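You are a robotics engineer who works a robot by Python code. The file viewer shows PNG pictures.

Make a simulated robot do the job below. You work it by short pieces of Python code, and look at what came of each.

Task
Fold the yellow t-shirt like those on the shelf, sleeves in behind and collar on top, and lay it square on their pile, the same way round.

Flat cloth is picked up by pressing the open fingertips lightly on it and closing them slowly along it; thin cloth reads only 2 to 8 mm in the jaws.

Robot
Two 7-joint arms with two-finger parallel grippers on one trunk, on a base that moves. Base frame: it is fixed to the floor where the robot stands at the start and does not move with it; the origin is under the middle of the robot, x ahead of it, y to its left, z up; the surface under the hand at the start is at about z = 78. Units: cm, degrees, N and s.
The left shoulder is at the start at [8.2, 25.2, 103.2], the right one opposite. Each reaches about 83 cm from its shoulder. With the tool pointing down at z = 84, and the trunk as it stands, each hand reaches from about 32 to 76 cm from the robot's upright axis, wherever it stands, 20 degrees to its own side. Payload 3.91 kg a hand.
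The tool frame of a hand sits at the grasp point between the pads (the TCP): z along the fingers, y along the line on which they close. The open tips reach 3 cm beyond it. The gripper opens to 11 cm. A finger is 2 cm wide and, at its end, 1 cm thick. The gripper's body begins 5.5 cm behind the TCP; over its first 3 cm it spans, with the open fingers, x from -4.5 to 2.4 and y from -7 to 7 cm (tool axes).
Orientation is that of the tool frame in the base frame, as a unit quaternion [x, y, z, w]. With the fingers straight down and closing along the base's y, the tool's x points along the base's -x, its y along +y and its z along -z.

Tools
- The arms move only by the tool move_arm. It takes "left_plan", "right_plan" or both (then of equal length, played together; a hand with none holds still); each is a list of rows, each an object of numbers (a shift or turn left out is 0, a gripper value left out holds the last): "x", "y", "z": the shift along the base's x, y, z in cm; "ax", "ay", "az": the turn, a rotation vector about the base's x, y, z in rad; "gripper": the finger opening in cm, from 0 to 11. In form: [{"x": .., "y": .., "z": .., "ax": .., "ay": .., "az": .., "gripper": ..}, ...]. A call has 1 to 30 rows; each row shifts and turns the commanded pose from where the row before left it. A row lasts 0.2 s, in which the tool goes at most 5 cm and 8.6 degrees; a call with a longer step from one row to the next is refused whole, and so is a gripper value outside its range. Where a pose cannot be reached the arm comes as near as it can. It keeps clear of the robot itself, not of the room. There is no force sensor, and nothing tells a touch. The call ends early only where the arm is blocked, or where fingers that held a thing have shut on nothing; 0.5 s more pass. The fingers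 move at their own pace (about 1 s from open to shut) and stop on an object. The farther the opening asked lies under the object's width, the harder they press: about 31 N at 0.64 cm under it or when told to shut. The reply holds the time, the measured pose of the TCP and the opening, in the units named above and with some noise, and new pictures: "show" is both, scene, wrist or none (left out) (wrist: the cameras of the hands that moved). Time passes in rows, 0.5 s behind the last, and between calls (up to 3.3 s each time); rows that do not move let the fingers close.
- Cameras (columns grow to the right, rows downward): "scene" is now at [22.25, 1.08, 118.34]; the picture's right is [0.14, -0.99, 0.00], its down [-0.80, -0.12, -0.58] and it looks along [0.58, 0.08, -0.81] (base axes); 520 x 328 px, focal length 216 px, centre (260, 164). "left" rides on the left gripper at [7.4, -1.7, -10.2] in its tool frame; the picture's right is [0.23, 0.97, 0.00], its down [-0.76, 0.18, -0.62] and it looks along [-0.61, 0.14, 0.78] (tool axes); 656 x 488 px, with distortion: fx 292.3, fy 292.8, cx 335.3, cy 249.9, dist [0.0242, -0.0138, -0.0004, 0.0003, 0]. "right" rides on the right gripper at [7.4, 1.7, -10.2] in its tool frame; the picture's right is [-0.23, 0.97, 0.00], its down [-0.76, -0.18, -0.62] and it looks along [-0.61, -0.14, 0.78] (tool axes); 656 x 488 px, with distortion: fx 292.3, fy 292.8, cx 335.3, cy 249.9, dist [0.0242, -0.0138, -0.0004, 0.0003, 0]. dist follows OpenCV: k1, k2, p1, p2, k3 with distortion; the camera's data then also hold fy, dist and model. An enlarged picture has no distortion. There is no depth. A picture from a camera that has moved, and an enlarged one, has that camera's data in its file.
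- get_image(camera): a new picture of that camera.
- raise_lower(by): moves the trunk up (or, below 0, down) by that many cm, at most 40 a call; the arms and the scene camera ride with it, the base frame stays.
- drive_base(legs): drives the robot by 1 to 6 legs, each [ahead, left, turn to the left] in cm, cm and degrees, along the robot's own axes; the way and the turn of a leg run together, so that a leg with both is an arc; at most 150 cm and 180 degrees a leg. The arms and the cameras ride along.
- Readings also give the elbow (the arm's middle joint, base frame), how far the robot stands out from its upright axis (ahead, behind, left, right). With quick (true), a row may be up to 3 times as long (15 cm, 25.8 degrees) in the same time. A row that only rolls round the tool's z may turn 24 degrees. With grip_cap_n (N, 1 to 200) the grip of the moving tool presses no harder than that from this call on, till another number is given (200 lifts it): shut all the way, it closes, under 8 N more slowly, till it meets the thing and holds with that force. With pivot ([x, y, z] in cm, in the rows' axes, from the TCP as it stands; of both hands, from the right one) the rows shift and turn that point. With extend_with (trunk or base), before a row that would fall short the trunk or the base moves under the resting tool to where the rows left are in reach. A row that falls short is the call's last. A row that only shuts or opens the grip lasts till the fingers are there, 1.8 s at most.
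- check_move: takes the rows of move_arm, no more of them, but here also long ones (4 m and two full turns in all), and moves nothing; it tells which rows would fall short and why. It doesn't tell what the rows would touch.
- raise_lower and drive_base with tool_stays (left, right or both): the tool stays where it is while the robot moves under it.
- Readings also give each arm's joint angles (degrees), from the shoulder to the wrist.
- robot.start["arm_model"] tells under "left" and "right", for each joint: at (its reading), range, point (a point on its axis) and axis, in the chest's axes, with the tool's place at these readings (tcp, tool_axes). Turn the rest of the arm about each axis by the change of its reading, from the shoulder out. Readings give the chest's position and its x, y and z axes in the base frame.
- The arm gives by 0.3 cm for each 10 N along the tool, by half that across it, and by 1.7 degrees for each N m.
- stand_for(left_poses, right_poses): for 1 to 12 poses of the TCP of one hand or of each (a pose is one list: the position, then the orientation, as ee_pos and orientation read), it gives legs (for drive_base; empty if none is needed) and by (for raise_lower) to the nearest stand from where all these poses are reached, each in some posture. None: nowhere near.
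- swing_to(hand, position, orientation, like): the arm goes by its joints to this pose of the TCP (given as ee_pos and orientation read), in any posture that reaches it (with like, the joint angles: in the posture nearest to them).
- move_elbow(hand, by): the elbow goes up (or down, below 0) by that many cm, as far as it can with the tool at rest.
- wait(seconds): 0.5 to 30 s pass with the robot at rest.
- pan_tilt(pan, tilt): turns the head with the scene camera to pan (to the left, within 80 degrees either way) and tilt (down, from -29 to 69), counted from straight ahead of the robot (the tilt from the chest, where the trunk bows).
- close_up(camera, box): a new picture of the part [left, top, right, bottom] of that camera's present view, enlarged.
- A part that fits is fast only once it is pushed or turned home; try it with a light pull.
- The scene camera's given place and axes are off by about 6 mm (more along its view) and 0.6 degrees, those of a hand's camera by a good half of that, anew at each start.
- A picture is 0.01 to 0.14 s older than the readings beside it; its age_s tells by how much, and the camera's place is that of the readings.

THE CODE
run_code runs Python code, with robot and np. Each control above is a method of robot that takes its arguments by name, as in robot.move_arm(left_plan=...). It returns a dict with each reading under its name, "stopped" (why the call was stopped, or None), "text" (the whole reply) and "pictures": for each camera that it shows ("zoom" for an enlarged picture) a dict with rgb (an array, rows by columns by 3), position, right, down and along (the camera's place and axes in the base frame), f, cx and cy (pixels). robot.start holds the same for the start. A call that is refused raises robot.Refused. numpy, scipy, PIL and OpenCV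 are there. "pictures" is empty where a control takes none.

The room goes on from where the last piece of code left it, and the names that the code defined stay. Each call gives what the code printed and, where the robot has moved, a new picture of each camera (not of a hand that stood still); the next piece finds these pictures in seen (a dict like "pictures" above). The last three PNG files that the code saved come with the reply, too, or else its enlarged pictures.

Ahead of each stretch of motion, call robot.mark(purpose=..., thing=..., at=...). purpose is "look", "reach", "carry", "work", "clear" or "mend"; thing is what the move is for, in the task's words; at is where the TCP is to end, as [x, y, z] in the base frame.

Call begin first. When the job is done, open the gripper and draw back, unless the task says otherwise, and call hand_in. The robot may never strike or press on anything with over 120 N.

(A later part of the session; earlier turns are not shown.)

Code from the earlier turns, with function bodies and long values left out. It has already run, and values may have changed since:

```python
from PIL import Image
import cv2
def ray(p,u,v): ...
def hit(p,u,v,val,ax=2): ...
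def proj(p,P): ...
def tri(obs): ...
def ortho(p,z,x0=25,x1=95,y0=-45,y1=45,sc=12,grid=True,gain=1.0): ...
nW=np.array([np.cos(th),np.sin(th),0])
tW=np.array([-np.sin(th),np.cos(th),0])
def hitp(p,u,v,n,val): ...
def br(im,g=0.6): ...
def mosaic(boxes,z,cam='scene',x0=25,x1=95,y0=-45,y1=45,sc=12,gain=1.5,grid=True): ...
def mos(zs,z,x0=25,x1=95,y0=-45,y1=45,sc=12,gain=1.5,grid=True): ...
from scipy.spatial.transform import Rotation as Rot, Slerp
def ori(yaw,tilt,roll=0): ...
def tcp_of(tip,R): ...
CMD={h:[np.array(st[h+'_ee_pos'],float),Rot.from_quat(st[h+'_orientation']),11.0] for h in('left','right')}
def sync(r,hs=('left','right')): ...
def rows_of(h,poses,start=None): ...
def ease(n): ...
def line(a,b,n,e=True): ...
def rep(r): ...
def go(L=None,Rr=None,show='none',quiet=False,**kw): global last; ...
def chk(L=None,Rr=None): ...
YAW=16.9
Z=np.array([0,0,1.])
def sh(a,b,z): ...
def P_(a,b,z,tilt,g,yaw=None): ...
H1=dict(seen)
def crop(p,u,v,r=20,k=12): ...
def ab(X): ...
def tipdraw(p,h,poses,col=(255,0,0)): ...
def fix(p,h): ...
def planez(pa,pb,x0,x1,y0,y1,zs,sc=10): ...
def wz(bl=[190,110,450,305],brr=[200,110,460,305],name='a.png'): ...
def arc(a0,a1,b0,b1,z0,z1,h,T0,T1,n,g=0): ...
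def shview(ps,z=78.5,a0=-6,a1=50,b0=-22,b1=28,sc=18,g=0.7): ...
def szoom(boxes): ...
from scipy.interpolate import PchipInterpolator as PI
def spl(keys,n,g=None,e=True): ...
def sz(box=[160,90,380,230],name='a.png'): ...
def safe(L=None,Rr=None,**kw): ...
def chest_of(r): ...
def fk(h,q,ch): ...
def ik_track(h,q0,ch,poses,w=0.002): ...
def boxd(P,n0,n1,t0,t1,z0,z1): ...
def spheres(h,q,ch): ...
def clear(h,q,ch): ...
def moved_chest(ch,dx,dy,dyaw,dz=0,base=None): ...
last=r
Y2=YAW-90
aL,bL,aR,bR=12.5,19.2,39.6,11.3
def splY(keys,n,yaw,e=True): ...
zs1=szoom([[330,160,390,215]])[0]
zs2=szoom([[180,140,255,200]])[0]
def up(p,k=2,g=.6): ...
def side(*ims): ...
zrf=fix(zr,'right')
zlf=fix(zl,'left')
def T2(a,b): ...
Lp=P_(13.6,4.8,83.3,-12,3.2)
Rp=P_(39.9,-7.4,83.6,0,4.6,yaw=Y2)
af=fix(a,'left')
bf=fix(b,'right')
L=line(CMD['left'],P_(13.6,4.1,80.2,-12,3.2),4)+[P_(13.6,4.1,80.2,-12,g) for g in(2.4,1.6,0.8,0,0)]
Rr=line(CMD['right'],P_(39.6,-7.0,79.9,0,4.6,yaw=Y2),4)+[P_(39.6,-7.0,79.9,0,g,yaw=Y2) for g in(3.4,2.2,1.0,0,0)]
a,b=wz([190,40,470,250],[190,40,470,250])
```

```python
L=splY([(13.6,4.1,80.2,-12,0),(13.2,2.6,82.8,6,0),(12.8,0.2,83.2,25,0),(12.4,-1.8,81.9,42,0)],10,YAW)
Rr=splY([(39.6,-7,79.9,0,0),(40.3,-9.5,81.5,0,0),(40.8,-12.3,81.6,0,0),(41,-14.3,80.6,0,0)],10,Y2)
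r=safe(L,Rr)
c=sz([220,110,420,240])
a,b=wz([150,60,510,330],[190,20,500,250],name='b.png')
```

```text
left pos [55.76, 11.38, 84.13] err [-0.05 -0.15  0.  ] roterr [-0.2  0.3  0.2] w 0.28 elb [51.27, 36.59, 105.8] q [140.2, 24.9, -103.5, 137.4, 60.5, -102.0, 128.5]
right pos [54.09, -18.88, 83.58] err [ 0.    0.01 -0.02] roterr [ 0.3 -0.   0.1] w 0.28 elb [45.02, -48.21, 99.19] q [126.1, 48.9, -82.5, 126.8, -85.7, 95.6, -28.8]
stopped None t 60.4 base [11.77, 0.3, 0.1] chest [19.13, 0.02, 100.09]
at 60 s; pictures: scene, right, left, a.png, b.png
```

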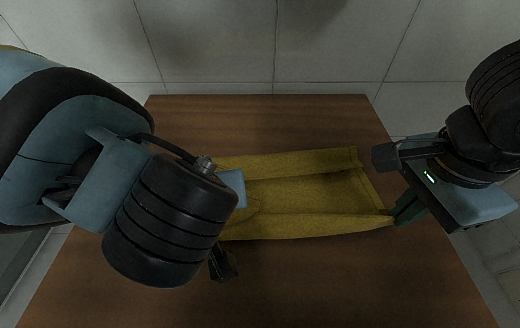

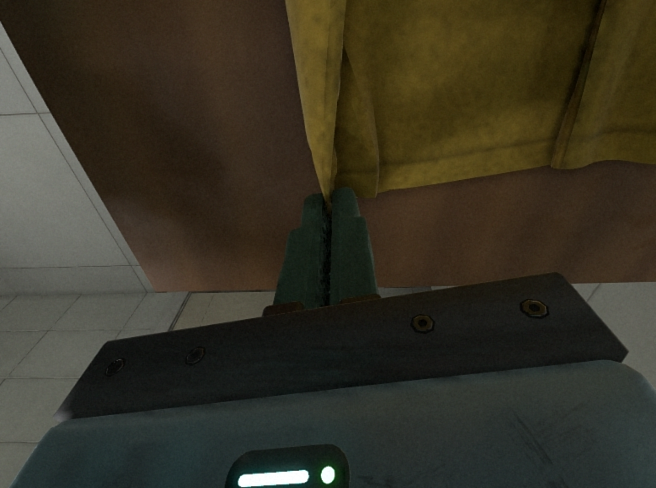

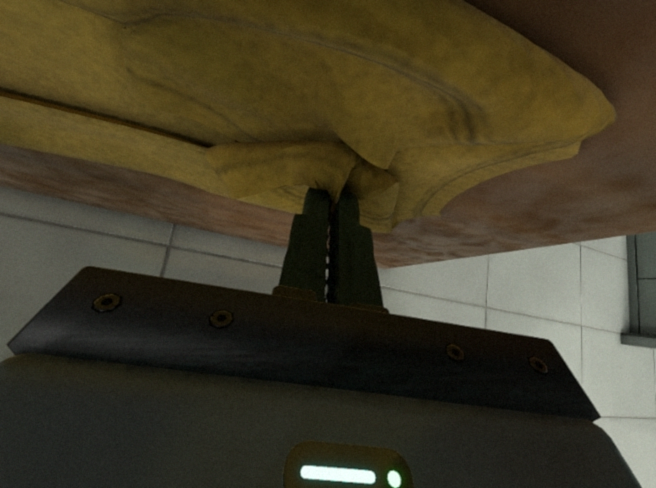

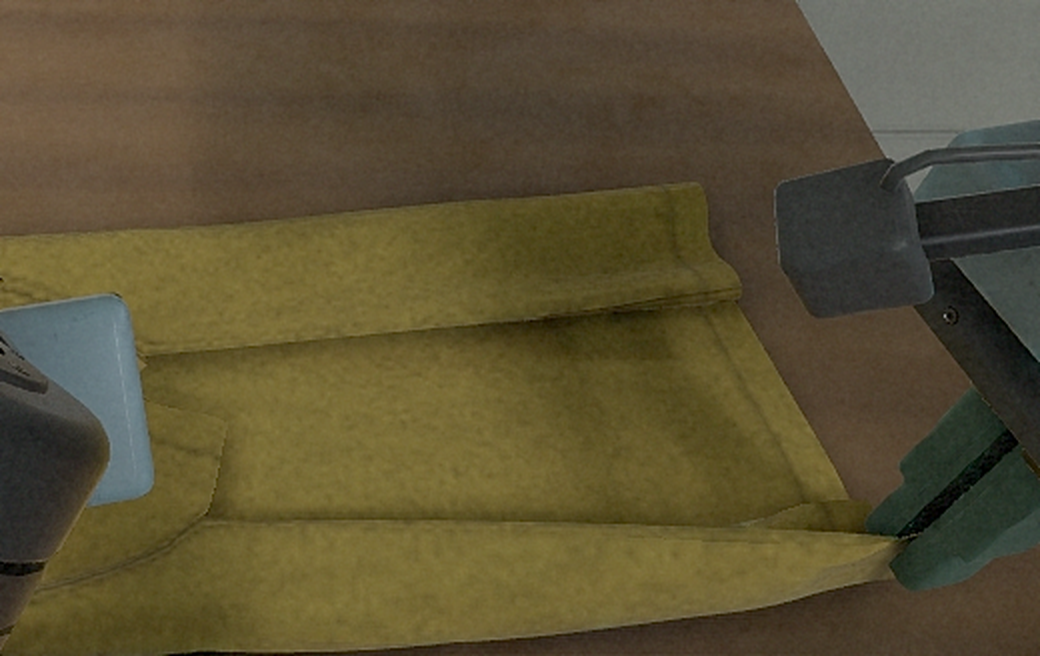

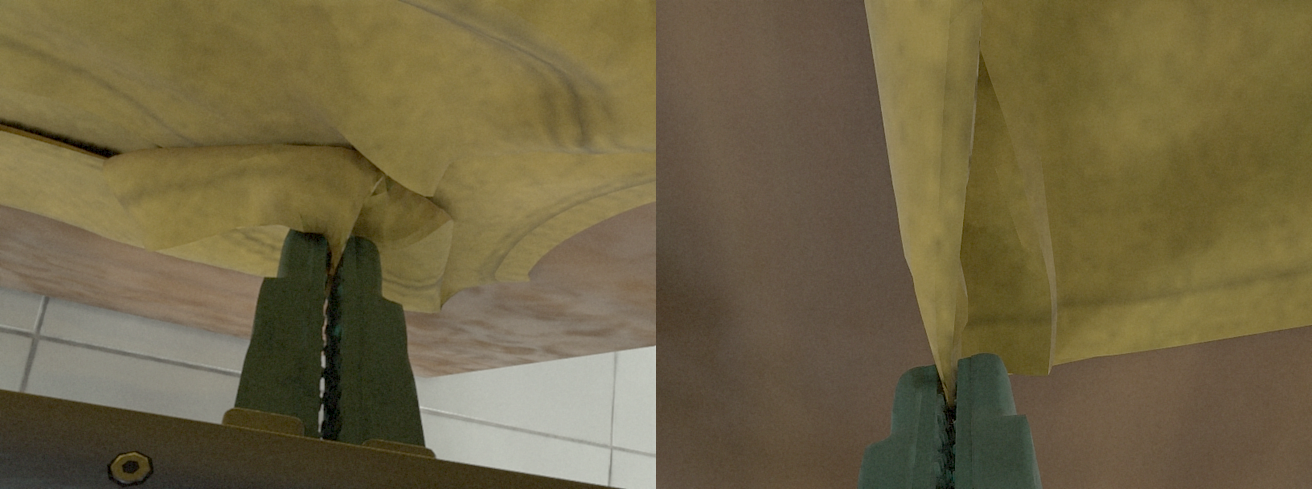

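```python
pr=fix(seen['right'],'right')
Image.fromarray(shview([pr],78.0,a0=22,a1=48,b0=-20,b1=10,sc=28,g=.55)).save('o.png')
zs_=szoom([[100,80,440,294],[280,130,410,245]])
Image.fromarray(shview(zs_,78.6,b0=-20,b1=14)).save('a.png')
```

```text
at 60 s; pictures: o.png, a.png
```

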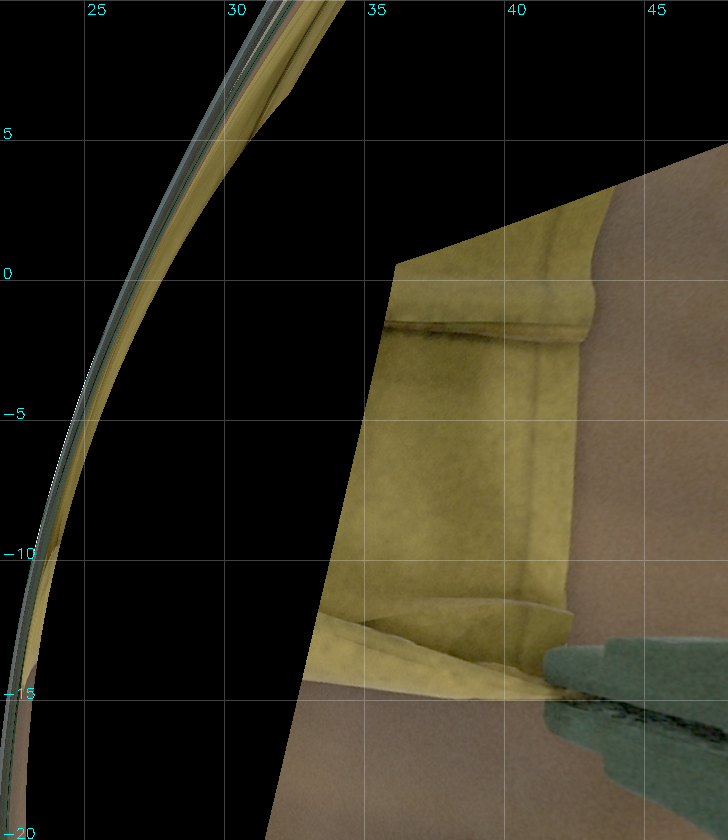

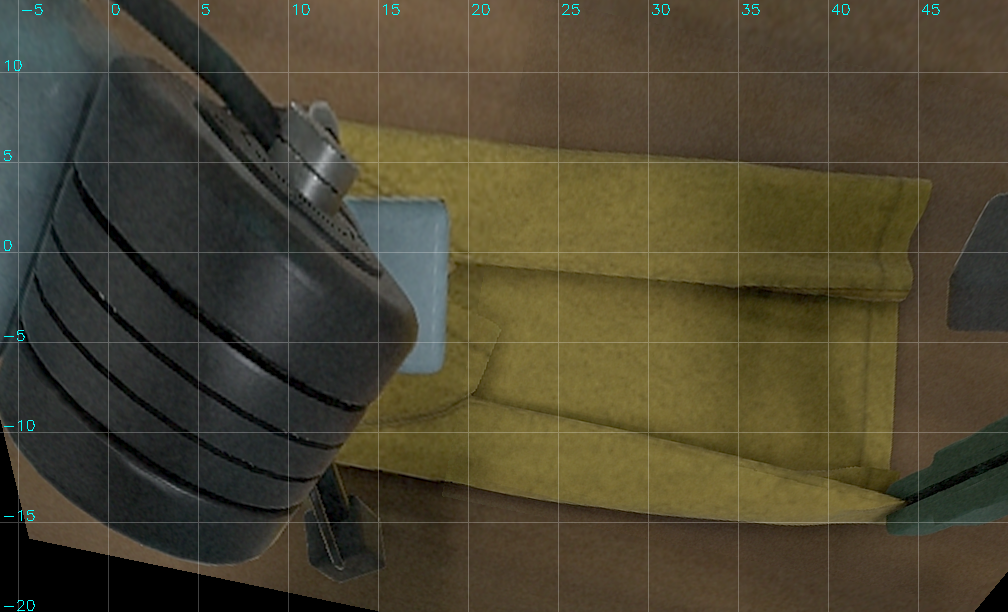

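```python
L=splY([(12.4,-1.8,81.9,42,0),(13,-3.6,81.6,42,0)],4,YAW)+[P_(13,-3.9,81.5,41,.85)]+splY([(13,-3.9,81.5,41,.85),(13,-6.5,81.2,32,.85),(13,-9,81.3,22,1.3)],7,YAW,e=False)
Rr=splY([(41,-14.3,80.6,0,0),(41,-12.7,80.7,0,0),(40.8,-11.2,80.1,0,0)],5,Y2)+splY([(40.8,-11.2,80.1,0,0.9),(40.7,-9.6,79.9,0,1.6),(40.6,-7.6,79.9,0,2.2)],7,Y2,e=False)
r=safe(L,Rr)
c=sz([220,110,420,240])
a,b=wz([150,60,510,330],[190,20,500,250],name='b.png')
```

```text
left pos [49.87, 8.99, 84.07] err [-0.07 -0.13 -0.01] roterr [ 0.   0.5 -0. ] w 1.34 elb [51.39, 36.38, 106.11] q [139.9, 24.5, -95.6, 137.0, 81.8, -94.7, 128.5]
right pos [60.36, -16.53, 82.86] err [-0.02  0.03 -0.04] roterr [0.2 0.3 0.1] w 2.16 elb [47.9, -44.69, 99.01] q [125.8, 40.9, -84.2, 112.3, -88.0, 95.1, -35.4]
stopped None t 63.4 base [11.77, 0.3, 0.1] chest [19.12, 0.03, 100.13]
at 63 s; pictures: scene, right, left, a.png, b.png
```

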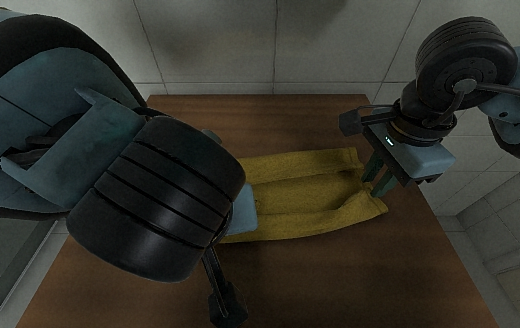

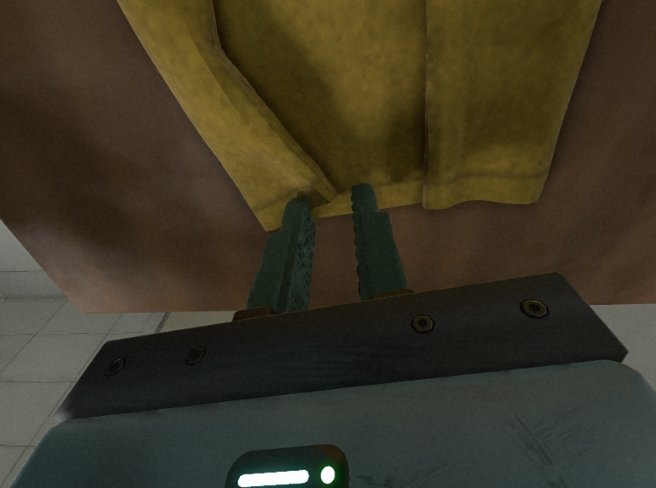

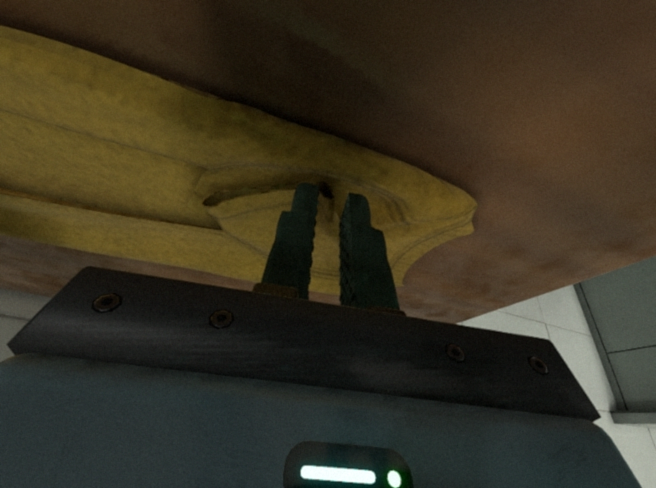

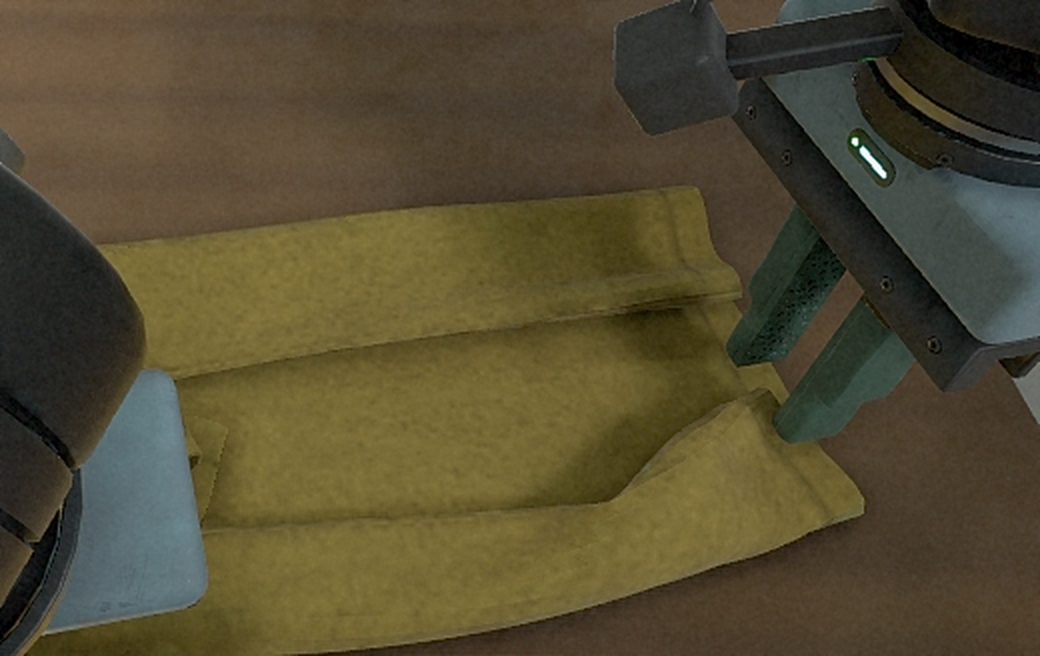

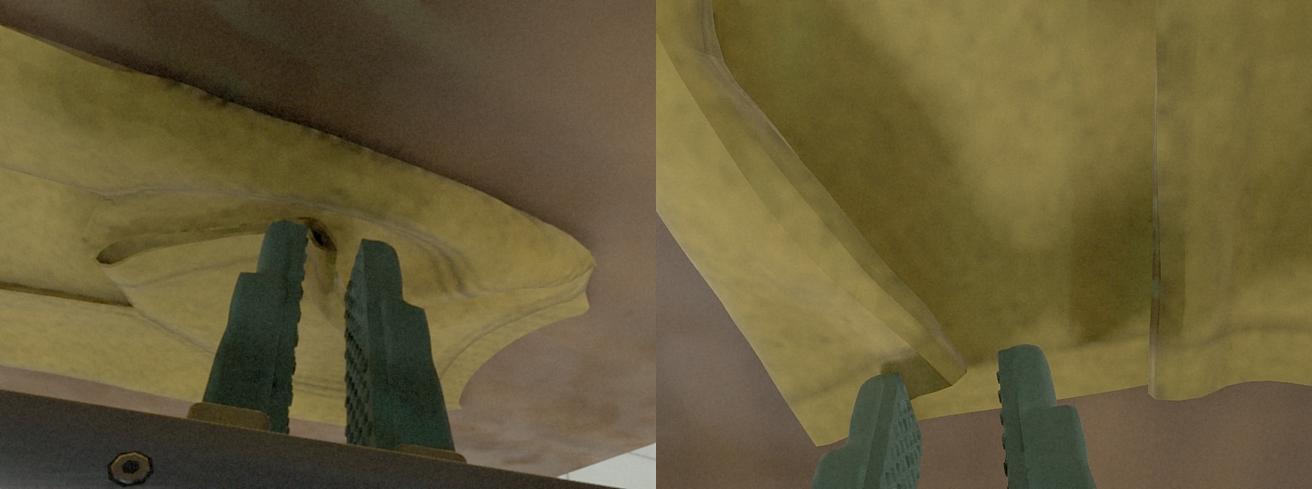

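```python
def W(n,t,z): return n*nW+t*tW+z*Z
def ntz(P): return np.array([np.array(P)@nW,np.array(P)@tW,P[2]]).round(2)
def oriS(h,P,al,cam_in=True):
    # P: pitch (0 forward, -90 down); al: toe-in; closing axis lies in the n-z plane
    p=np.radians(P);z=np.cos(p)*nW+np.sin(p)*Z;inn=(-tW if h=='left' else tW);a=np.radians(al)
    z2=np.cos(a)*z+np.sin(a)*inn;x2=np.cos(a)*inn-np.sin(a)*z
    if not cam_in: x2=-x2
    return Rot.from_matrix(np.stack([x2,np.cross(z2,x2),z2],1))
def PS(h,n,t,z,P,al,g,cam_in=True):
    R=oriS(h,P,al,cam_in);return (tcp_of(W(n,t,z),R),R,g)
def chest_at(bx,by,yaw,dz):
    # rough: bow and reach-ahead as a function of trunk height
    zc=104.3+dz;bow=np.radians(np.interp(dz,[-4.3,0,22],[36.3,34,5]));xc=np.interp(dz,[-4.3,0,22],[7.35,6.5,0])
    Rz=Rot.from_euler('z',yaw,degrees=True).as_matrix()
    return np.array([bx,by,0])+Rz@np.array([xc,0,zc]),Rz@Rot.from_euler('y',bow).as_matrix()
tc=-3
seq=[('pinch',4,-4,(72,78,-90)),('mid',4,-4,(58,85,-60)),('mid2',-16,-4,(42,85,-45)),('end',-16,-4,(35,80,-20)),('sand',-20,-4,(37,78.5,0)),('lift',-20,-4,(37,105,5)),('up',-15,20,(42,141,15)),('in',14,20,(88,141,15)),('down',8,20,(74,125.5,-15))]
for cam_in,al in((True,28),(False,15)):
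  for h in('left','right'):
    print(h,'cam_in',cam_in);sg=1 if h=='left' else -1
    q=np.array(last[h+'_joint angles'])
    for name,bx,dz,(n,z,P) in seq:
        ch=chest_at(bx,-2,5.7,dz);pose=PS(h,n,tc+6.5*sg,z,P,al,0,cam_in)
        if name=='pinch':
            q=q.copy();q[:6]=([120,17,-70,56,70,-105] if h=='left' else [125,13,-87,57,-90,92]);q[6]={('left',True):-30,('left',False):150,('right',True):-55,('right',False):125}[(h,cam_in)]
        (q,e),=ik_track(h,q,ch,[pose]);(q,e),=ik_track(h,q,ch,[pose]);print('  ',name,q.round(0),round(e,2),ntz(fk(h,q,ch)[2][3]).round(0))
```

```text
left cam_in True
   pinch [107.  10. -47.  53.  74. -92. 123.] 0.0 [45. 26. 90.]
   mid [ 90.  27. -41. 121.  56. -93. 149.] 0.0 [39. 36. 83.]
   mid2 [ 88.  26. -46. 120.  40. -82. 145.] 0.0 [18. 38. 82.]
   end [ 65.  33. -55. 137.  -3. -65. 147.] 0.0 [ 8. 41. 74.]
   sand [ 58.  29. -52. 120. -30. -37. 151.] 0.0 [ 2. 40. 72.]
   lift [ 94.  27. -47. 133.   7. -68. 138.] 0.0 [16. 38. 84.]
   up [ 83.  28. -50. 116.  12. -54. 139.] 0.0 [ 17.  38. 118.]
   in [ 93.  22. -58.  74.  21. -22. 131.] 0.0 [ 48.  32. 123.]
   down [ 86.  32. -63.  99.  36. -48. 141.] 0.0 [ 40.  38. 119.]
right cam_in True
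   pinch [118.  17. -75.  54. -80.  79. -57.] 0.0 [ 45. -35.  95.]
   mid [ 111.   42.  -67.  122. -113.   71.  -21.] 0.0 [ 39. -48.  93.]
   mid2 [ 107.   46.  -68.  123. -129.   62.  -24.] 0.0 [ 17. -48.  92.]
   end [  36.    6.  -15.  140. -163.   66.  -86.] 0.31 [ -5. -28.  66.]
   sand [  36.   12.  -18.  123. -161.   29.  -95.] 0.0 [ -8. -31.  66.]
   lift [  73.    6.  -15.  136. -161.   73.  -82.] 0.0 [ 11. -28.  74.]
   up [  62.    7.  -16.  118. -158.   62.  -85.] 0.0 [ 16. -29. 107.]
   in [  77.    2.  -20.   73. -148.   34.  -99.] 0.0 [ 48. -29. 115.]
   down [  61.    6.  -19.   99. -154.   69.  -78.] 0.0 [ 39. -30. 107.]
left cam_in False
   pinch [151. -22. 146.  95. -74. -65. 171.] 25.13 [ 42.  12. 110.]
   mid [169. -22. 146. 117. -77. -74. 171.] 19.16 [ 37.  12. 119.]
   mid2 [166. -22. 146. 108. -69. -74. 171.] 20.28 [ 18.  14. 118.]
   end [ 152.  -22.  146.  141.  -39. -112.  122.] 20.85 [ 22.  14. 110.]
   sand [ 130.  -22.  146.  106.  -13. -114.  121.] 20.61 [20. 14. 99.]
   lift [ 169.  -22.  146.  126.  -30. -112.  127.] 22.28 [ 14.  14. 119.]
   up [154. -22. 146. 100. -35. -82. 144.] 19.58 [  7.  14. 149.]
   in [131. -22. 146.  52. -15. -40. 142.] 8.06 [ 44.  11. 139.]
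   down [137. -22. 146.  77. -52. -56. 171.] 14.41 [ 36.  12. 142.]
right cam_in False
   pinch [123.  12. -81.  50. -86.  85. 127.] 0.0 [ 46. -31.  98.]
   mid [ 120.   36.  -75.  120. -116.   83.  169.] 0.0 [ 41. -45.  97.]
   mid2 [ 117.   40.  -77.  123. -134.   76.  167.] 0.0 [ 20. -45.  95.]
   end [ 104.   45.  -80.  141. -163.   81.  171.] 6.27 [ 17. -47.  90.]
   sand [  27.  -19.   -8.  124. -163.   32.   56.] 0.01 [-13. -14.  68.]
   lift [ 133.   44.  -79.  136. -163.   78.  171.] 3.62 [ 14. -46. 103.]
   up [ 118.   41.  -85.  119. -163.   64.  171.] 3.52 [ 13. -45. 134.]
   in [  73.  -14.    1.   74. -163.   36.   67.] 3.13 [ 47. -20. 113.]
   down [  73.   18.  -43.  101. -163.   71.  132.] 0.03 [ 41. -36. 112.]
at 63 s; pictures: none, as the robot has not moved
```

```python
def seq(a,keys,ns):
    out=[]
    for k,n in zip(keys,ns): out+=line(a,k,n);a=k
    return out
def smooth(keys,n):
    # smooth path through key poses (first = start), spaced by their length
    Ps=np.array([k[0] for k in keys],float);Rs=Rot.concatenate([k[1] for k in keys]);G=np.array([k[2] for k in keys],float)
    d=[max(np.linalg.norm(Ps[i+1]-Ps[i])/5,np.degrees((Rs[i+1]*Rs[i].inv()).magnitude())/8.6,.2) for i in range(len(keys)-1)]
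    t=np.r_[0,np.cumsum(d)];t/=t[-1];f=PI(t,Ps,axis=0);sl=Slerp(t,Rs)
    return [(f(x),sl(min(x,1)),float(np.interp(x,t,G))) for x in ease(n)]
def lim(h,P):
    rs=rows_of(h,P);return round(max(np.linalg.norm([x['x'],x['y'],x['z']]) for x in rs),2),round(max(np.degrees(np.linalg.norm([x['ax'],x['ay'],x['az']])) for x in rs),2)
YS=12.6
L=smooth([CMD['left'],P_(12,-8.5,84,16,1.5),P_(8.5,-1.8,84,0,1.2,yaw=YS)],8)
Rr=smooth([CMD['right'],P_(40.2,-7.2,82.5,0,4,yaw=Y2),P_(37,-4.5,83,0,10,yaw=YS-90)],8)
print(lim('left',L),lim('right',Rr))
robot.mark(purpose='reach',thing='yellow t-shirt: both ends, to turn it on the table',at=[float(x) for x in P_(8.5,-1.8,78.8,0,1,yaw=YS)[0]])
r=safe(L,Rr)
r=robot.drive_base(legs=[[-8,0,0]],tool_stays='both');last=r;rep(r);sync(r)
zs_=szoom([[100,60,440,274],[180,110,290,215],[280,110,390,215]])
Image.fromarray(shview(zs_,78.6,b0=-20,b1=14)).save('o.png')
```

```text
(np.float64(1.92), np.float64(3.68)) (np.float64(1.14), np.float64(1.14))
left pos [56.57, 15.76, 87.02] err [-0.03 -0.08  0.02] roterr [-0.1  0.5  0.1] w 1.34 elb [47.13, 44.99, 103.99] q [137.3, 41.4, -89.6, 118.5, 101.2, -92.9, 90.0]
right pos [62.3, -12.22, 86.02] err [-0.   -0.01  0.02] roterr [ 0.2  0.3 -0. ] w 10.0 elb [50.5, -40.42, 100.8] q [129.5, 32.4, -83.3, 104.5, -85.0, 97.3, -30.0]
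stopped None t 65.5 base [11.77, 0.31, 0.1] chest [19.13, 0.03, 100.05]
left pos [56.41, 15.65, 87.03] err [-0.19 -0.19  0.03] roterr [0.1 0.5 0. ] w 1.34 elb [40.89, 42.1, 103.72] q [135.7, 35.6, -90.5, 100.3, 98.9, -93.8, 77.6]
right pos [62.08, -12.28, 86.01] err [-0.22 -0.07  0.01] roterr [ 0.1  0.3 -0. ] w 10.0 elb [43.8, -36.8, 100.92] q [129.1, 25.4, -83.9, 83.9, -87.9, 97.6, -43.8]
stopped None t 68.0 base [3.47, 0.06, -0.2] chest [10.91, -0.0, 100.19]
at 68 s; pictures: scene, right, left, o.png
```

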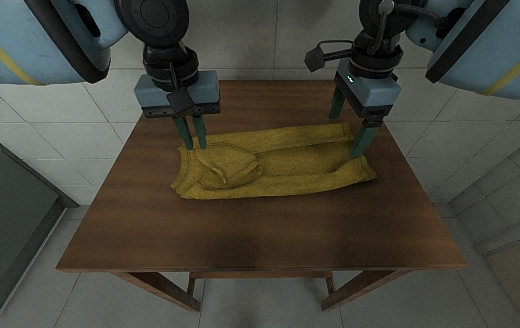

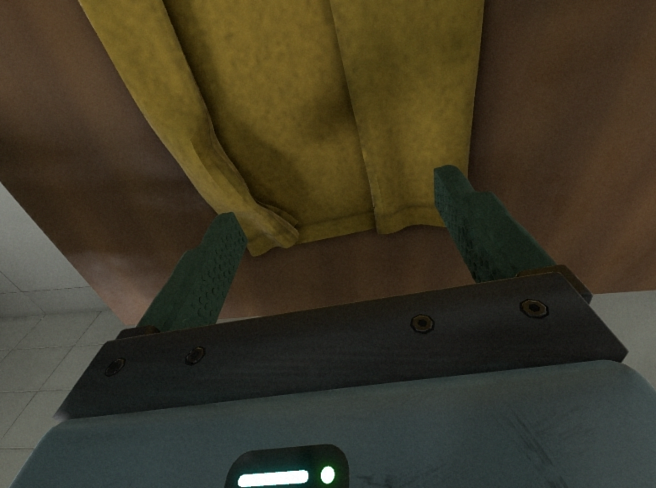

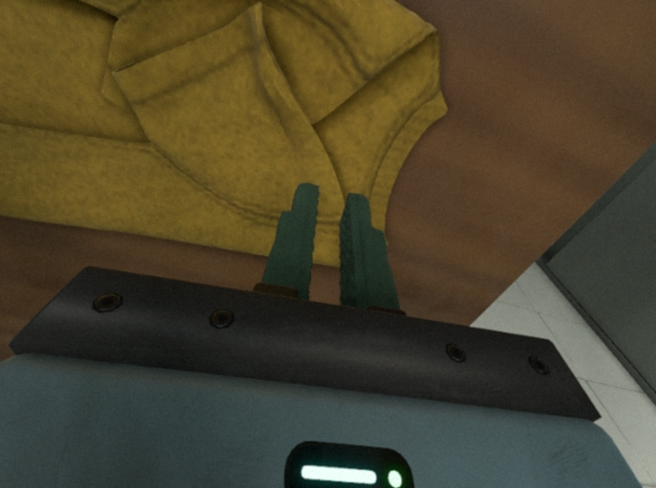

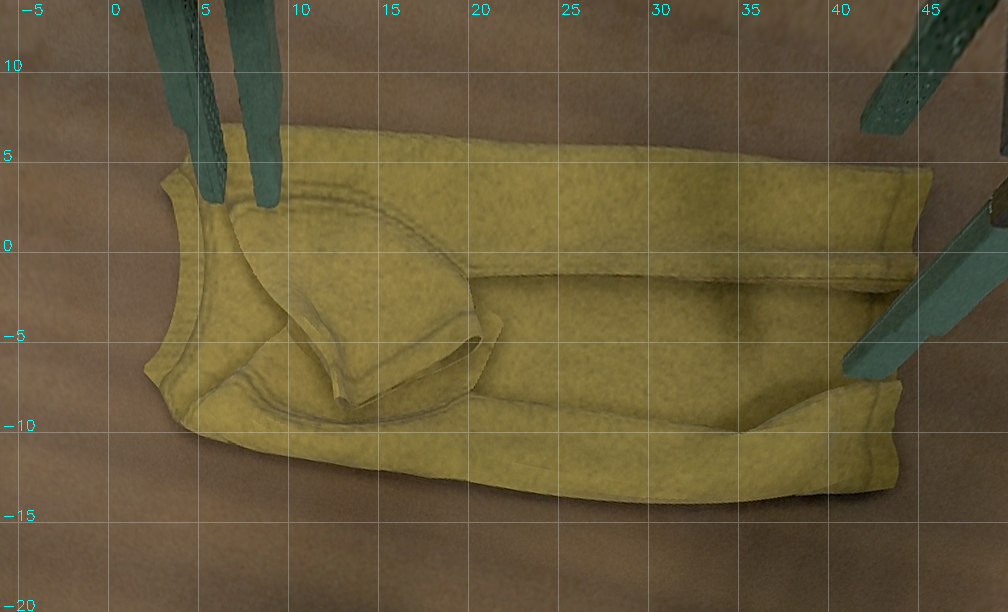

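```python
print('near edge', [ntz(hit(fix(H1['left'],'left'),u,v,78.2)) for u,v in ((160,60),(300,118),(560,228))])
print([ntz(hit(seen['scene'],u,v,78.0)) for u,v in ((57,267),(467,264))])
tc=-5.0
hem0=sh(42.5,-4.6,0);ax0=np.radians(-77.6);d0=np.array([np.cos(ax0),np.sin(ax0),0]);cen0=hem0-20.3*d0
dang=(5.7-180)-(-77.6);cen1=W(33.0+20.3,tc,0)
def rig(P,f):
    Rz=Rot.from_euler('z',dang*f,degrees=True);c=cen0+(cen1-cen0)*f
    return (c+Rz.apply(P[0]-cen0),Rz*P[1],P[2])
zL,zR=78.35,77.62
PL0=P_(7.2,-2.4,zL,0,0.8,yaw=YS);PR0=P_(35.5,-5.4,zR,0,3.2,yaw=YS-90)
L=line(CMD['left'],PL0,6);Rr=line(CMD['right'],PR0,6)
L2=[rig(PL0,f) for f in np.linspace(0,1,13)[1:]];R2=[rig(PR0,f) for f in np.linspace(0,1,13)[1:]]
chk(L+L2,Rr+R2)
ch=chest_of(last)
QL=ik_track('left',last['left_joint angles'],ch,[PL0]+L2);QR=ik_track('right',last['right_joint angles'],ch,[PR0]+R2)
def mutual(ql,qr,ch): return round(min(np.linalg.norm(a-b)-r1-r2 for a,r1 in spheres('left',ql,ch) for b,r2 in spheres('right',qr,ch)),1)
for (ql,el),(qr,er) in list(zip(QL,QR))[::3]: print(ql.round(0),round(el,2),clear('left',ql,ch),qr.round(0),round(er,2),clear('right',qr,ch),mutual(ql,qr,ch))
r=safe(L,Rr)
```

```text
near edge [array([37.77, -6.68, 78.2 ]), array([37.63, -0.32, 78.2 ]), array([37.54, 18.29, 78.2 ])]
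[array([37.18, 29.84, 78.  ]), array([ 36.91, -35.02,  78.  ])]
every row is in reach
[131.  39. -94. 105.  93. -88.  78.] 0.01 (np.float64(10.2), 'shelf', 5) [124.  25. -86.  87. -92.  93. -41.] 0.01 (np.float64(10.7), 'shelf', 5) 9.3
[130.  34. -93.  92.  93. -89.  47.] 0.02 (np.float64(9.7), 'shelf', 3) [124.  31. -86. 105. -91.  93.  -4.] 0.02 (np.float64(12.3), 'shelf', 5) 9.3
[129.  25. -93.  78.  93. -89.  17.] 0.02 (np.float64(9.1), 'shelf', 3) [124.  30. -86. 117. -91.  94.  33.] 0.02 (np.float64(15.6), 'shelf', 5) 9.3
[129.  14. -92.  63.  93. -90. -10.] 0.02 (np.float64(9.1), 'shelf', 3) [123.  23. -86. 122. -91.  94.  68.] 0.02 (np.float64(18.7), 'shelf', 5) 9.3
[128.   2. -92.  51.  93. -90. -36.] 0.03 (np.float64(9.2), 'shelf', 3) [123.  13. -86. 119. -91.  94. 100.] 0.01 (np.float64(19.1), 'shelf', 0) 7.8
left pos [55.71, 16.84, 81.79] err [ 0.06 -0.07  0.44] roterr [-0.1 -0.4  0. ] w 0.9 elb [40.31, 43.69, 100.9] q [130.5, 38.7, -92.4, 104.6, 92.9, -89.1, 78.4]
right pos [61.0, -11.06, 80.89] err [-0.   -0.02  0.27] roterr [ 0.2 -0.3 -0.1] w 3.22 elb [43.92, -36.82, 98.18] q [124.4, 25.4, -85.9, 87.4, -92.0, 92.9, -40.5]
stopped None t 69.6 base [3.46, 0.06, -0.2] chest [10.84, -0.02, 100.2]
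at 70 s; pictures: scene, right, left
```

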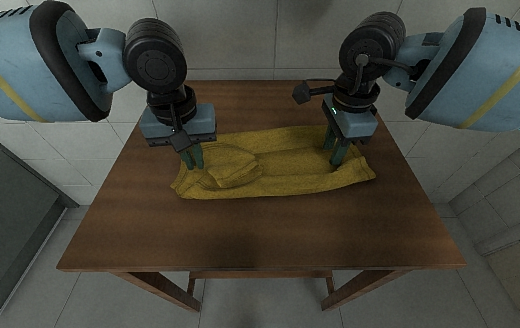

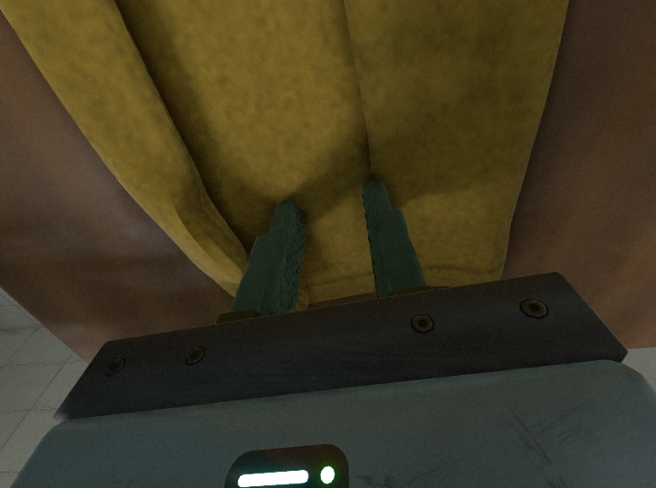

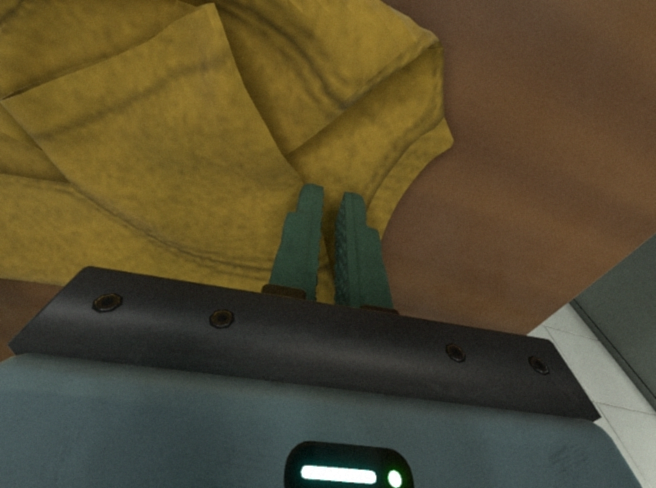

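```python
def atz(P,z): return (np.array([P[0][0],P[0][1],z+3]),P[1],None)
def turn(f0,f1,n,zl,zr):
    fs=f0+(f1-f0)*ease(n)
    return [atz(rig(PL0,f),zl) for f in fs],[atz(rig(PR0,f),zr) for f in fs]
robot.mark(purpose='work',thing='yellow t-shirt: turn it on the table, hem toward me',at=[float(x) for x in rig(PL0,1)[0]])
L,Rr=turn(0,.25,7,78.67,77.77)
r=safe(L,Rr)
c=sz([150,90,400,250])
```

```text
left pos [60.39, 16.75, 81.86] err [-0.09  0.06  0.19] roterr [-0.4 -0.1 -0.1] w 0.87 elb [41.7, 41.42, 100.78] q [130.2, 34.1, -92.4, 92.4, 93.3, -89.4, 46.5]
right pos [53.95, -10.97, 81.0] err [0.03 0.03 0.23] roterr [-0.  -0.5  0.1] w 3.22 elb [42.7, -39.62, 97.9] q [123.7, 30.7, -85.1, 105.2, -91.7, 94.0, -4.2]
stopped None t 71.6 base [3.45, 0.06, -0.2] chest [10.86, 0.01, 100.17]
at 72 s; pictures: scene, right, left, a.png
```

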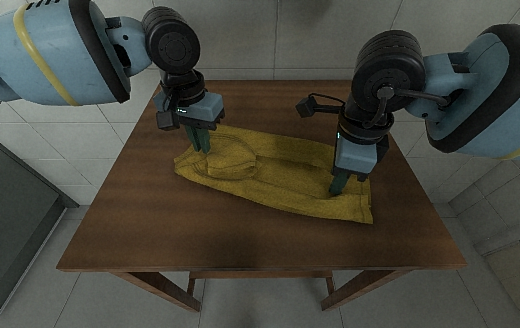

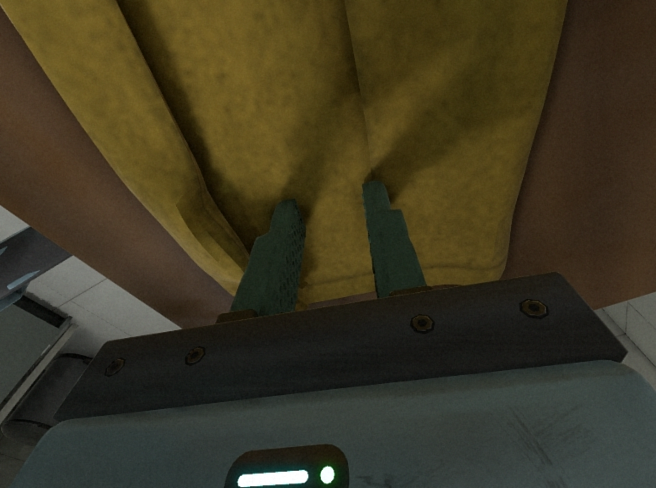

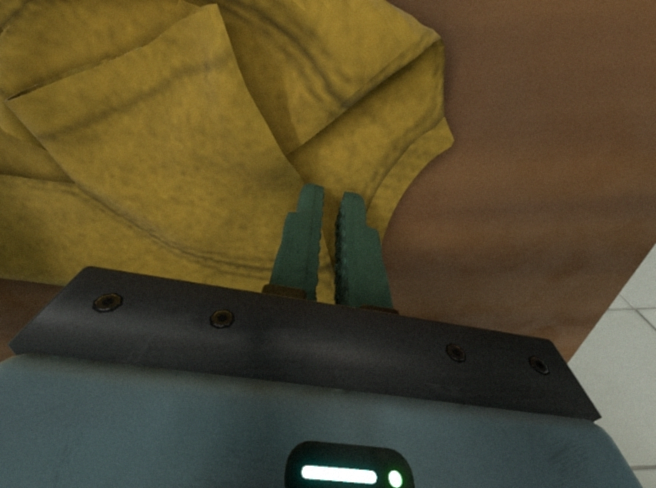

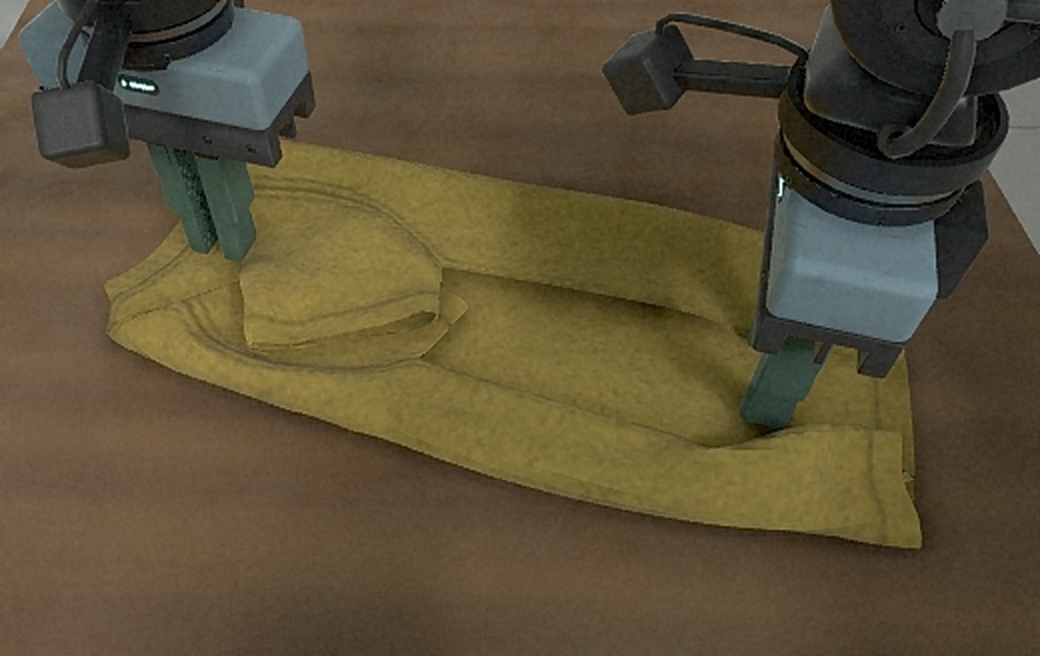

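```python
def zc(h): return last[h+'_ee_pos'][2]-3
L,Rr=turn(.25,.65,9,zc('left')-.14,zc('right')-.14)
r=safe(L,Rr)
ok=all(r[h+'_ee_pos'][2]-CMD[h][0][2]>0.04 for h in('left','right'))
if ok:
    L,Rr=turn(.65,1,9,zc('left')-.15,zc('right')-.15)
    r=safe(L,Rr)
c=sz([150,90,400,300])
```

```text
left pos [66.82, 11.11, 81.9] err [-0.03  0.05  0.18] roterr [ 0.   0.1 -0.1] w 0.87 elb [45.0, 32.82, 100.6] q [129.2, 18.3, -91.8, 68.8, 92.9, -90.3, 0.1]
right pos [44.45, -6.5, 81.08] err [ 0.03 -0.04  0.22] roterr [ 0.  -0.4  0.1] w 3.25 elb [43.69, -37.18, 97.69] q [123.4, 26.3, -85.2, 120.7, -90.8, 94.4, 54.4]
stopped None t 76.2 base [3.45, 0.06, -0.2] chest [10.85, 0.01, 100.23]
left pos [68.46, 2.36, 81.83] err [-0.01 -0.03  0.08] roterr [ 0.2 -0.1  0. ] w 0.87 elb [45.9, 23.3, 100.1] q [128.0, 1.9, -89.9, 50.3, 91.0, -91.4, -35.7]
right pos [40.11, 0.31, 81.09] err [ 0.03 -0.02  0.16] roterr [-0.4 -0.3  0.1] w 3.22 elb [45.6, -29.79, 97.99] q [124.1, 13.1, -86.2, 119.1, -90.3, 94.4, 100.1]
stopped None t 78.4 base [3.45, 0.06, -0.2] chest [10.87, -0.0, 100.22]
at 79 s; pictures: scene, right, left, a.png
```

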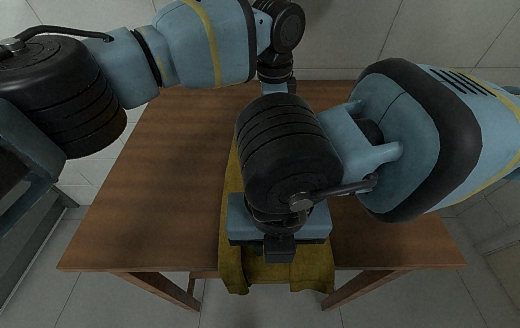

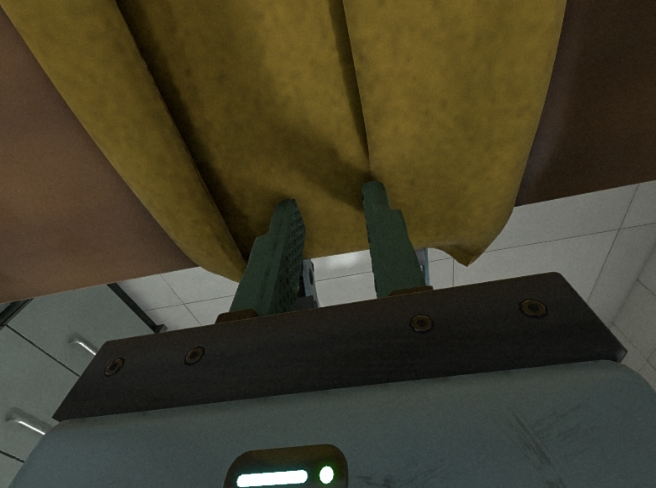

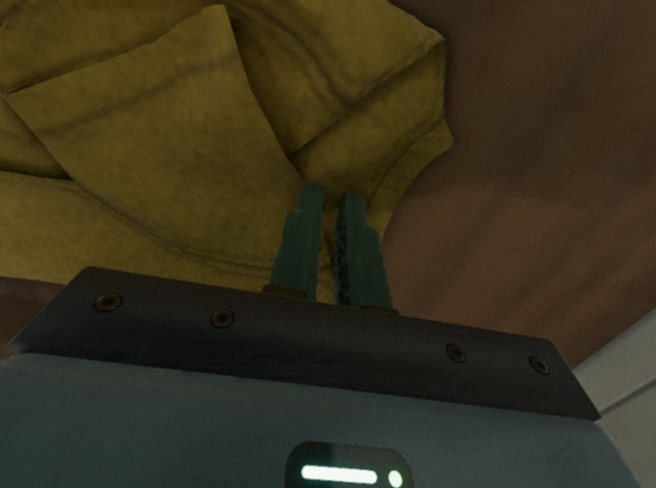

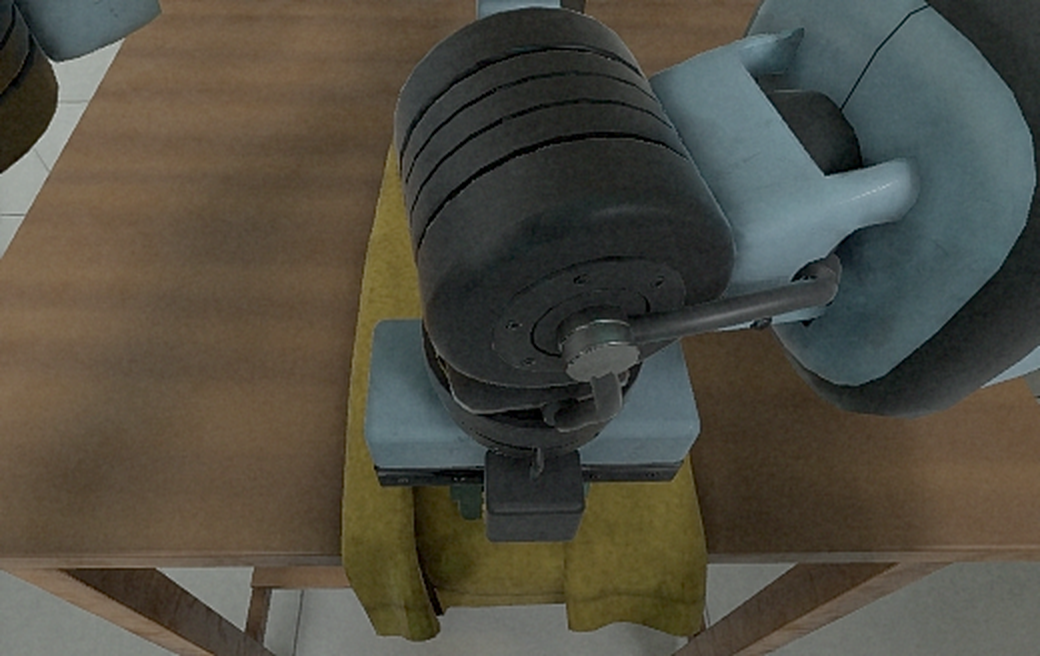

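```python
X,res=tri([(c,700/2,637/2),(fix(seen['right'],'right'),468,265)]);print('hem corner',ntz(X),res)
def PL(n,t,z,P,g,al=15): return PS('left',n,t,z,P,al,g,False)
def PR(n,t,z,P,g,al=20): return PS('right',n,t,z,P,al,g,True)
def upz(P,dz,g=None): return (P[0]+dz*Z,P[1],P[2] if g is None else g)
sync(last);CMD['left'][2]=.87;CMD['right'][2]=3.2
Lh=PL(69.5,tc+6.3,82.3,-90,3.0);Rh=PR(69.5,tc-6.3,81.6,-90,3.0)
L=smooth([CMD['left'],upz(CMD['left'],2.8),Lh],18)
mid=(tcp_of(W(50,tc-7,83.5),ori(-140,0)),ori(-140,0),3.0)
Rr=smooth([CMD['right'],upz(CMD['right'],3.0),mid,Rh],18)
print(lim('left',L),lim('right',Rr))
ch=chest_of(last)
def preview(L,Rr,step=3,ch=None):
    ch=ch or chest_of(last)
    QL=ik_track('left',last['left_joint angles'],ch,L);QR=ik_track('right',last['right_joint angles'],ch,Rr)
    idx=sorted(set(list(range(0,len(L),step))+[len(L)-1]))
    for i in idx:
        (ql,el),(qr,er)=QL[i],QR[i];print(i,ql.round(0),round(el,1),*clear('left',ql,ch),'|',qr.round(0),round(er,1),*clear('right',qr,ch),'|',mutual(ql,qr,ch))
preview(L,Rr)
chk(L,Rr)
```

```text
hem corner [ 33.02 -12.06  77.23] [0.88 0.88]
(np.float64(0.76), np.float64(1.47)) (np.float64(3.33), np.float64(7.2))
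0 [128.   2. -90.  50.  91. -92. -36.] 0.0 8.7 shelf 3 | [126.  13. -84. 119. -88.  96. 100.] 0.0 18.0 shelf 0 | 6.9
3 [130.   2. -89.  50.  92. -93. -36.] 0.0 7.1 shelf 3 | [127.  16. -81. 118. -85.  98.  86.] 0.0 16.3 shelf 3 | 5.7
6 [130.   3. -88.  51.  93. -93. -36.] 0.0 6.5 shelf 5 | [127.  25. -80. 110. -86. 100.  50.] 0.0 10.0 shelf 5 | 3.0
9 [129.   8. -86.  56.  94. -90. -36.] 0.0 6.4 shelf 5 | [126.  25. -78.  97. -89.  95.  16.] 0.0 6.2 shelf 5 | 0.6
12 [128.  13. -84.  61.  95. -88. -37.] 0.0 6.5 shelf 5 | [124.  22. -76.  81. -89.  91. -16.] 0.0 5.8 shelf 5 | 2.2
15 [127.  18. -83.  64.  96. -86. -38.] 0.0 6.6 shelf 5 | [122.  15. -75.  62. -87.  89. -43.] 0.0 7.3 shelf 5 | 5.2
17 [127.  19. -82.  65.  96. -86. -39.] 0.0 6.7 shelf 5 | [122.  11. -74.  52. -86.  88. -55.] 0.0 8.0 shelf 5 | 6.6
every row is in reach
at 80 s; pictures: scene
```

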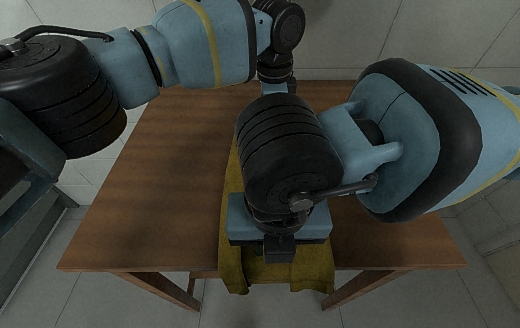

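```python
L=smooth([CMD['left'],upz(CMD['left'],2.8),Lh],8);L+= [L[-1]]*9
mid=(tcp_of(W(50,tc-9,83.5),ori(-136,0)),ori(-136,0),3.0)
Rr=smooth([CMD['right'],upz(CMD['right'],3.0),mid,Rh],17)
print(lim('left',L),lim('right',Rr));preview(L,Rr,2)
robot.mark(purpose='reach',thing='yellow t-shirt: both shoulders',at=[float(x) for x in PL(69.5,tc+6.3,78.9,-90,3.0)[0]])
r=safe(L,Rr)
def wview(ps,z=78.5,n0=28,n1=80,t0=-22,t1=12,sc=20,g=0.65):
    Ns=n1-(np.arange(int((n1-n0)*sc))+.5)/sc;Ts=t1-(np.arange(int((t1-t0)*sc))+.5)/sc
    Nm,Tm=np.meshgrid(Ns,Ts,indexing='ij')
    Pts=Nm.reshape(-1,1)*nW+Tm.reshape(-1,1)*tW+z*Z
    acc=np.zeros(Nm.shape+(3,),np.uint8)
    for p in ps:
        uv=proj(p,Pts).astype(np.float32);mx=uv[:,0].reshape(Nm.shape)-.5;my=uv[:,1].reshape(Nm.shape)-.5
        im=cv2.remap(p['rgb'],mx,my,cv2.INTER_CUBIC);H,Wd=p['rgb'].shape[:2]
        D=Pts-p['position'];cs=(D@p['along']/np.linalg.norm(D,axis=1)).reshape(Nm.shape)
        ok=(mx>1)&(mx<Wd-2)&(my>1)&(my<H-2)&(cs>.5)
        acc[ok]=im[ok]
    im=br(acc,g).copy();ov=im.copy()
    for n in range(int(np.ceil(n0/5)*5),int(n1)+1,5):
        r_=int((n1-n)*sc);cv2.line(ov,(0,r_),(im.shape[1],r_),(255,255,255),1)
        for I in(im,ov):cv2.putText(I,str(n),(2,r_-2),0,.5,(0,255,255),1)
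    for t in range(int(np.ceil(t0/5)*5),int(t1)+1,5):
        c_=int((t1-t)*sc);cv2.line(ov,(c_,0),(c_,im.shape[0]),(255,255,255),1)
        for I in(im,ov):cv2.putText(I,str(t),(c_+2,14),0,.5,(0,255,255),1)
    return cv2.addWeighted(im,.75,ov,.25,0)
def cam(h): return fix(robot.get_image(camera=h)['pictures'][h],h)
zs_=szoom([[150,90,400,310],[215,100,335,200],[205,200,345,305]])
Image.fromarray(side(wview(zs_,78.6),wview([cam('left')],78.8,n0=55,sc=20),)).save('o.png')
Image.fromarray(side(wview([cam('left')],78.8,n0=58,n1=78,t0=-18,t1=8,sc=26),wview([cam('right')],78.1,n0=58,n1=78,t0=-18,t1=8,sc=26))).save('a.png')
```

```text
(np.float64(1.69), np.float64(3.27)) (np.float64(3.59), np.float64(7.66))
0 [129.   2. -89.  50.  91. -92. -36.] 0.0 8.1 shelf 3 | [126.  13. -84. 119. -88.  96. 100.] 0.0 18.0 shelf 0 | 7.1
2 [130.   3. -88.  51.  93. -93. -36.] 0.0 6.5 shelf 5 | [127.  14. -82. 119. -85.  97.  93.] 0.0 16.9 shelf 3 | 7.0
4 [129.  10. -85.  58.  94. -89. -36.] 0.0 6.4 shelf 5 | [127.  21. -80. 118. -85.  99.  73.] 0.0 14.5 shelf 5 | 7.6
6 [127.  17. -83.  63.  96. -86. -38.] 0.0 6.6 shelf 5 | [127.  28. -79. 112. -86. 100.  46.] 0.0 10.2 shelf 5 | 8.5
8 [127.  19. -82.  65.  96. -86. -39.] 0.0 6.7 shelf 5 | [126.  28. -78. 103. -88.  98.  22.] 0.0 7.2 shelf 5 | 8.0
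10 [127.  19. -82.  65.  96. -86. -39.] 0.0 6.7 shelf 5 | [124.  27. -77.  92. -89.  93.  -1.] 0.0 5.6 shelf 5 | 7.2
12 [127.  19. -82.  65.  96. -86. -39.] 0.0 6.7 shelf 5 | [123.  23. -76.  79. -88.  90. -23.] 0.0 6.2 shelf 5 | 6.8
14 [127.  19. -82.  65.  96. -86. -39.] 0.0 6.7 shelf 5 | [122.  17. -74.  65. -87.  89. -42.] 0.0 7.2 shelf 5 | 6.6
16 [127.  19. -82.  65.  96. -86. -39.] 0.0 6.7 shelf 5 | [122.  11. -74.  52. -86.  88. -55.] 0.0 8.0 shelf 5 | 6.6
left pos [68.94, 9.0, 85.16] err [-0.01  0.03 -0.04] roterr [ 0.1 -0.1  0. ] w 2.83 elb [44.91, 33.5, 99.8] q [127.1, 19.4, -82.8, 65.0, 96.8, -85.4, -38.7]
right pos [70.35, -5.34, 84.33] err [-0.03  0.02 -0.09] roterr [-0.2  0.5 -0. ] w 2.91 elb [45.79, -28.49, 97.51] q [122.2, 10.7, -72.9, 51.4, -86.8, 89.5, -55.2]
stopped None t 83.6 base [3.45, 0.06, -0.2] chest [10.91, -0.01, 100.16]
[(1040, 680, 3), (500, 680, 3)]
[(520, 676, 3), (520, 676, 3)]
at 84 s; pictures: scene, right, left, o.png, a.png
```

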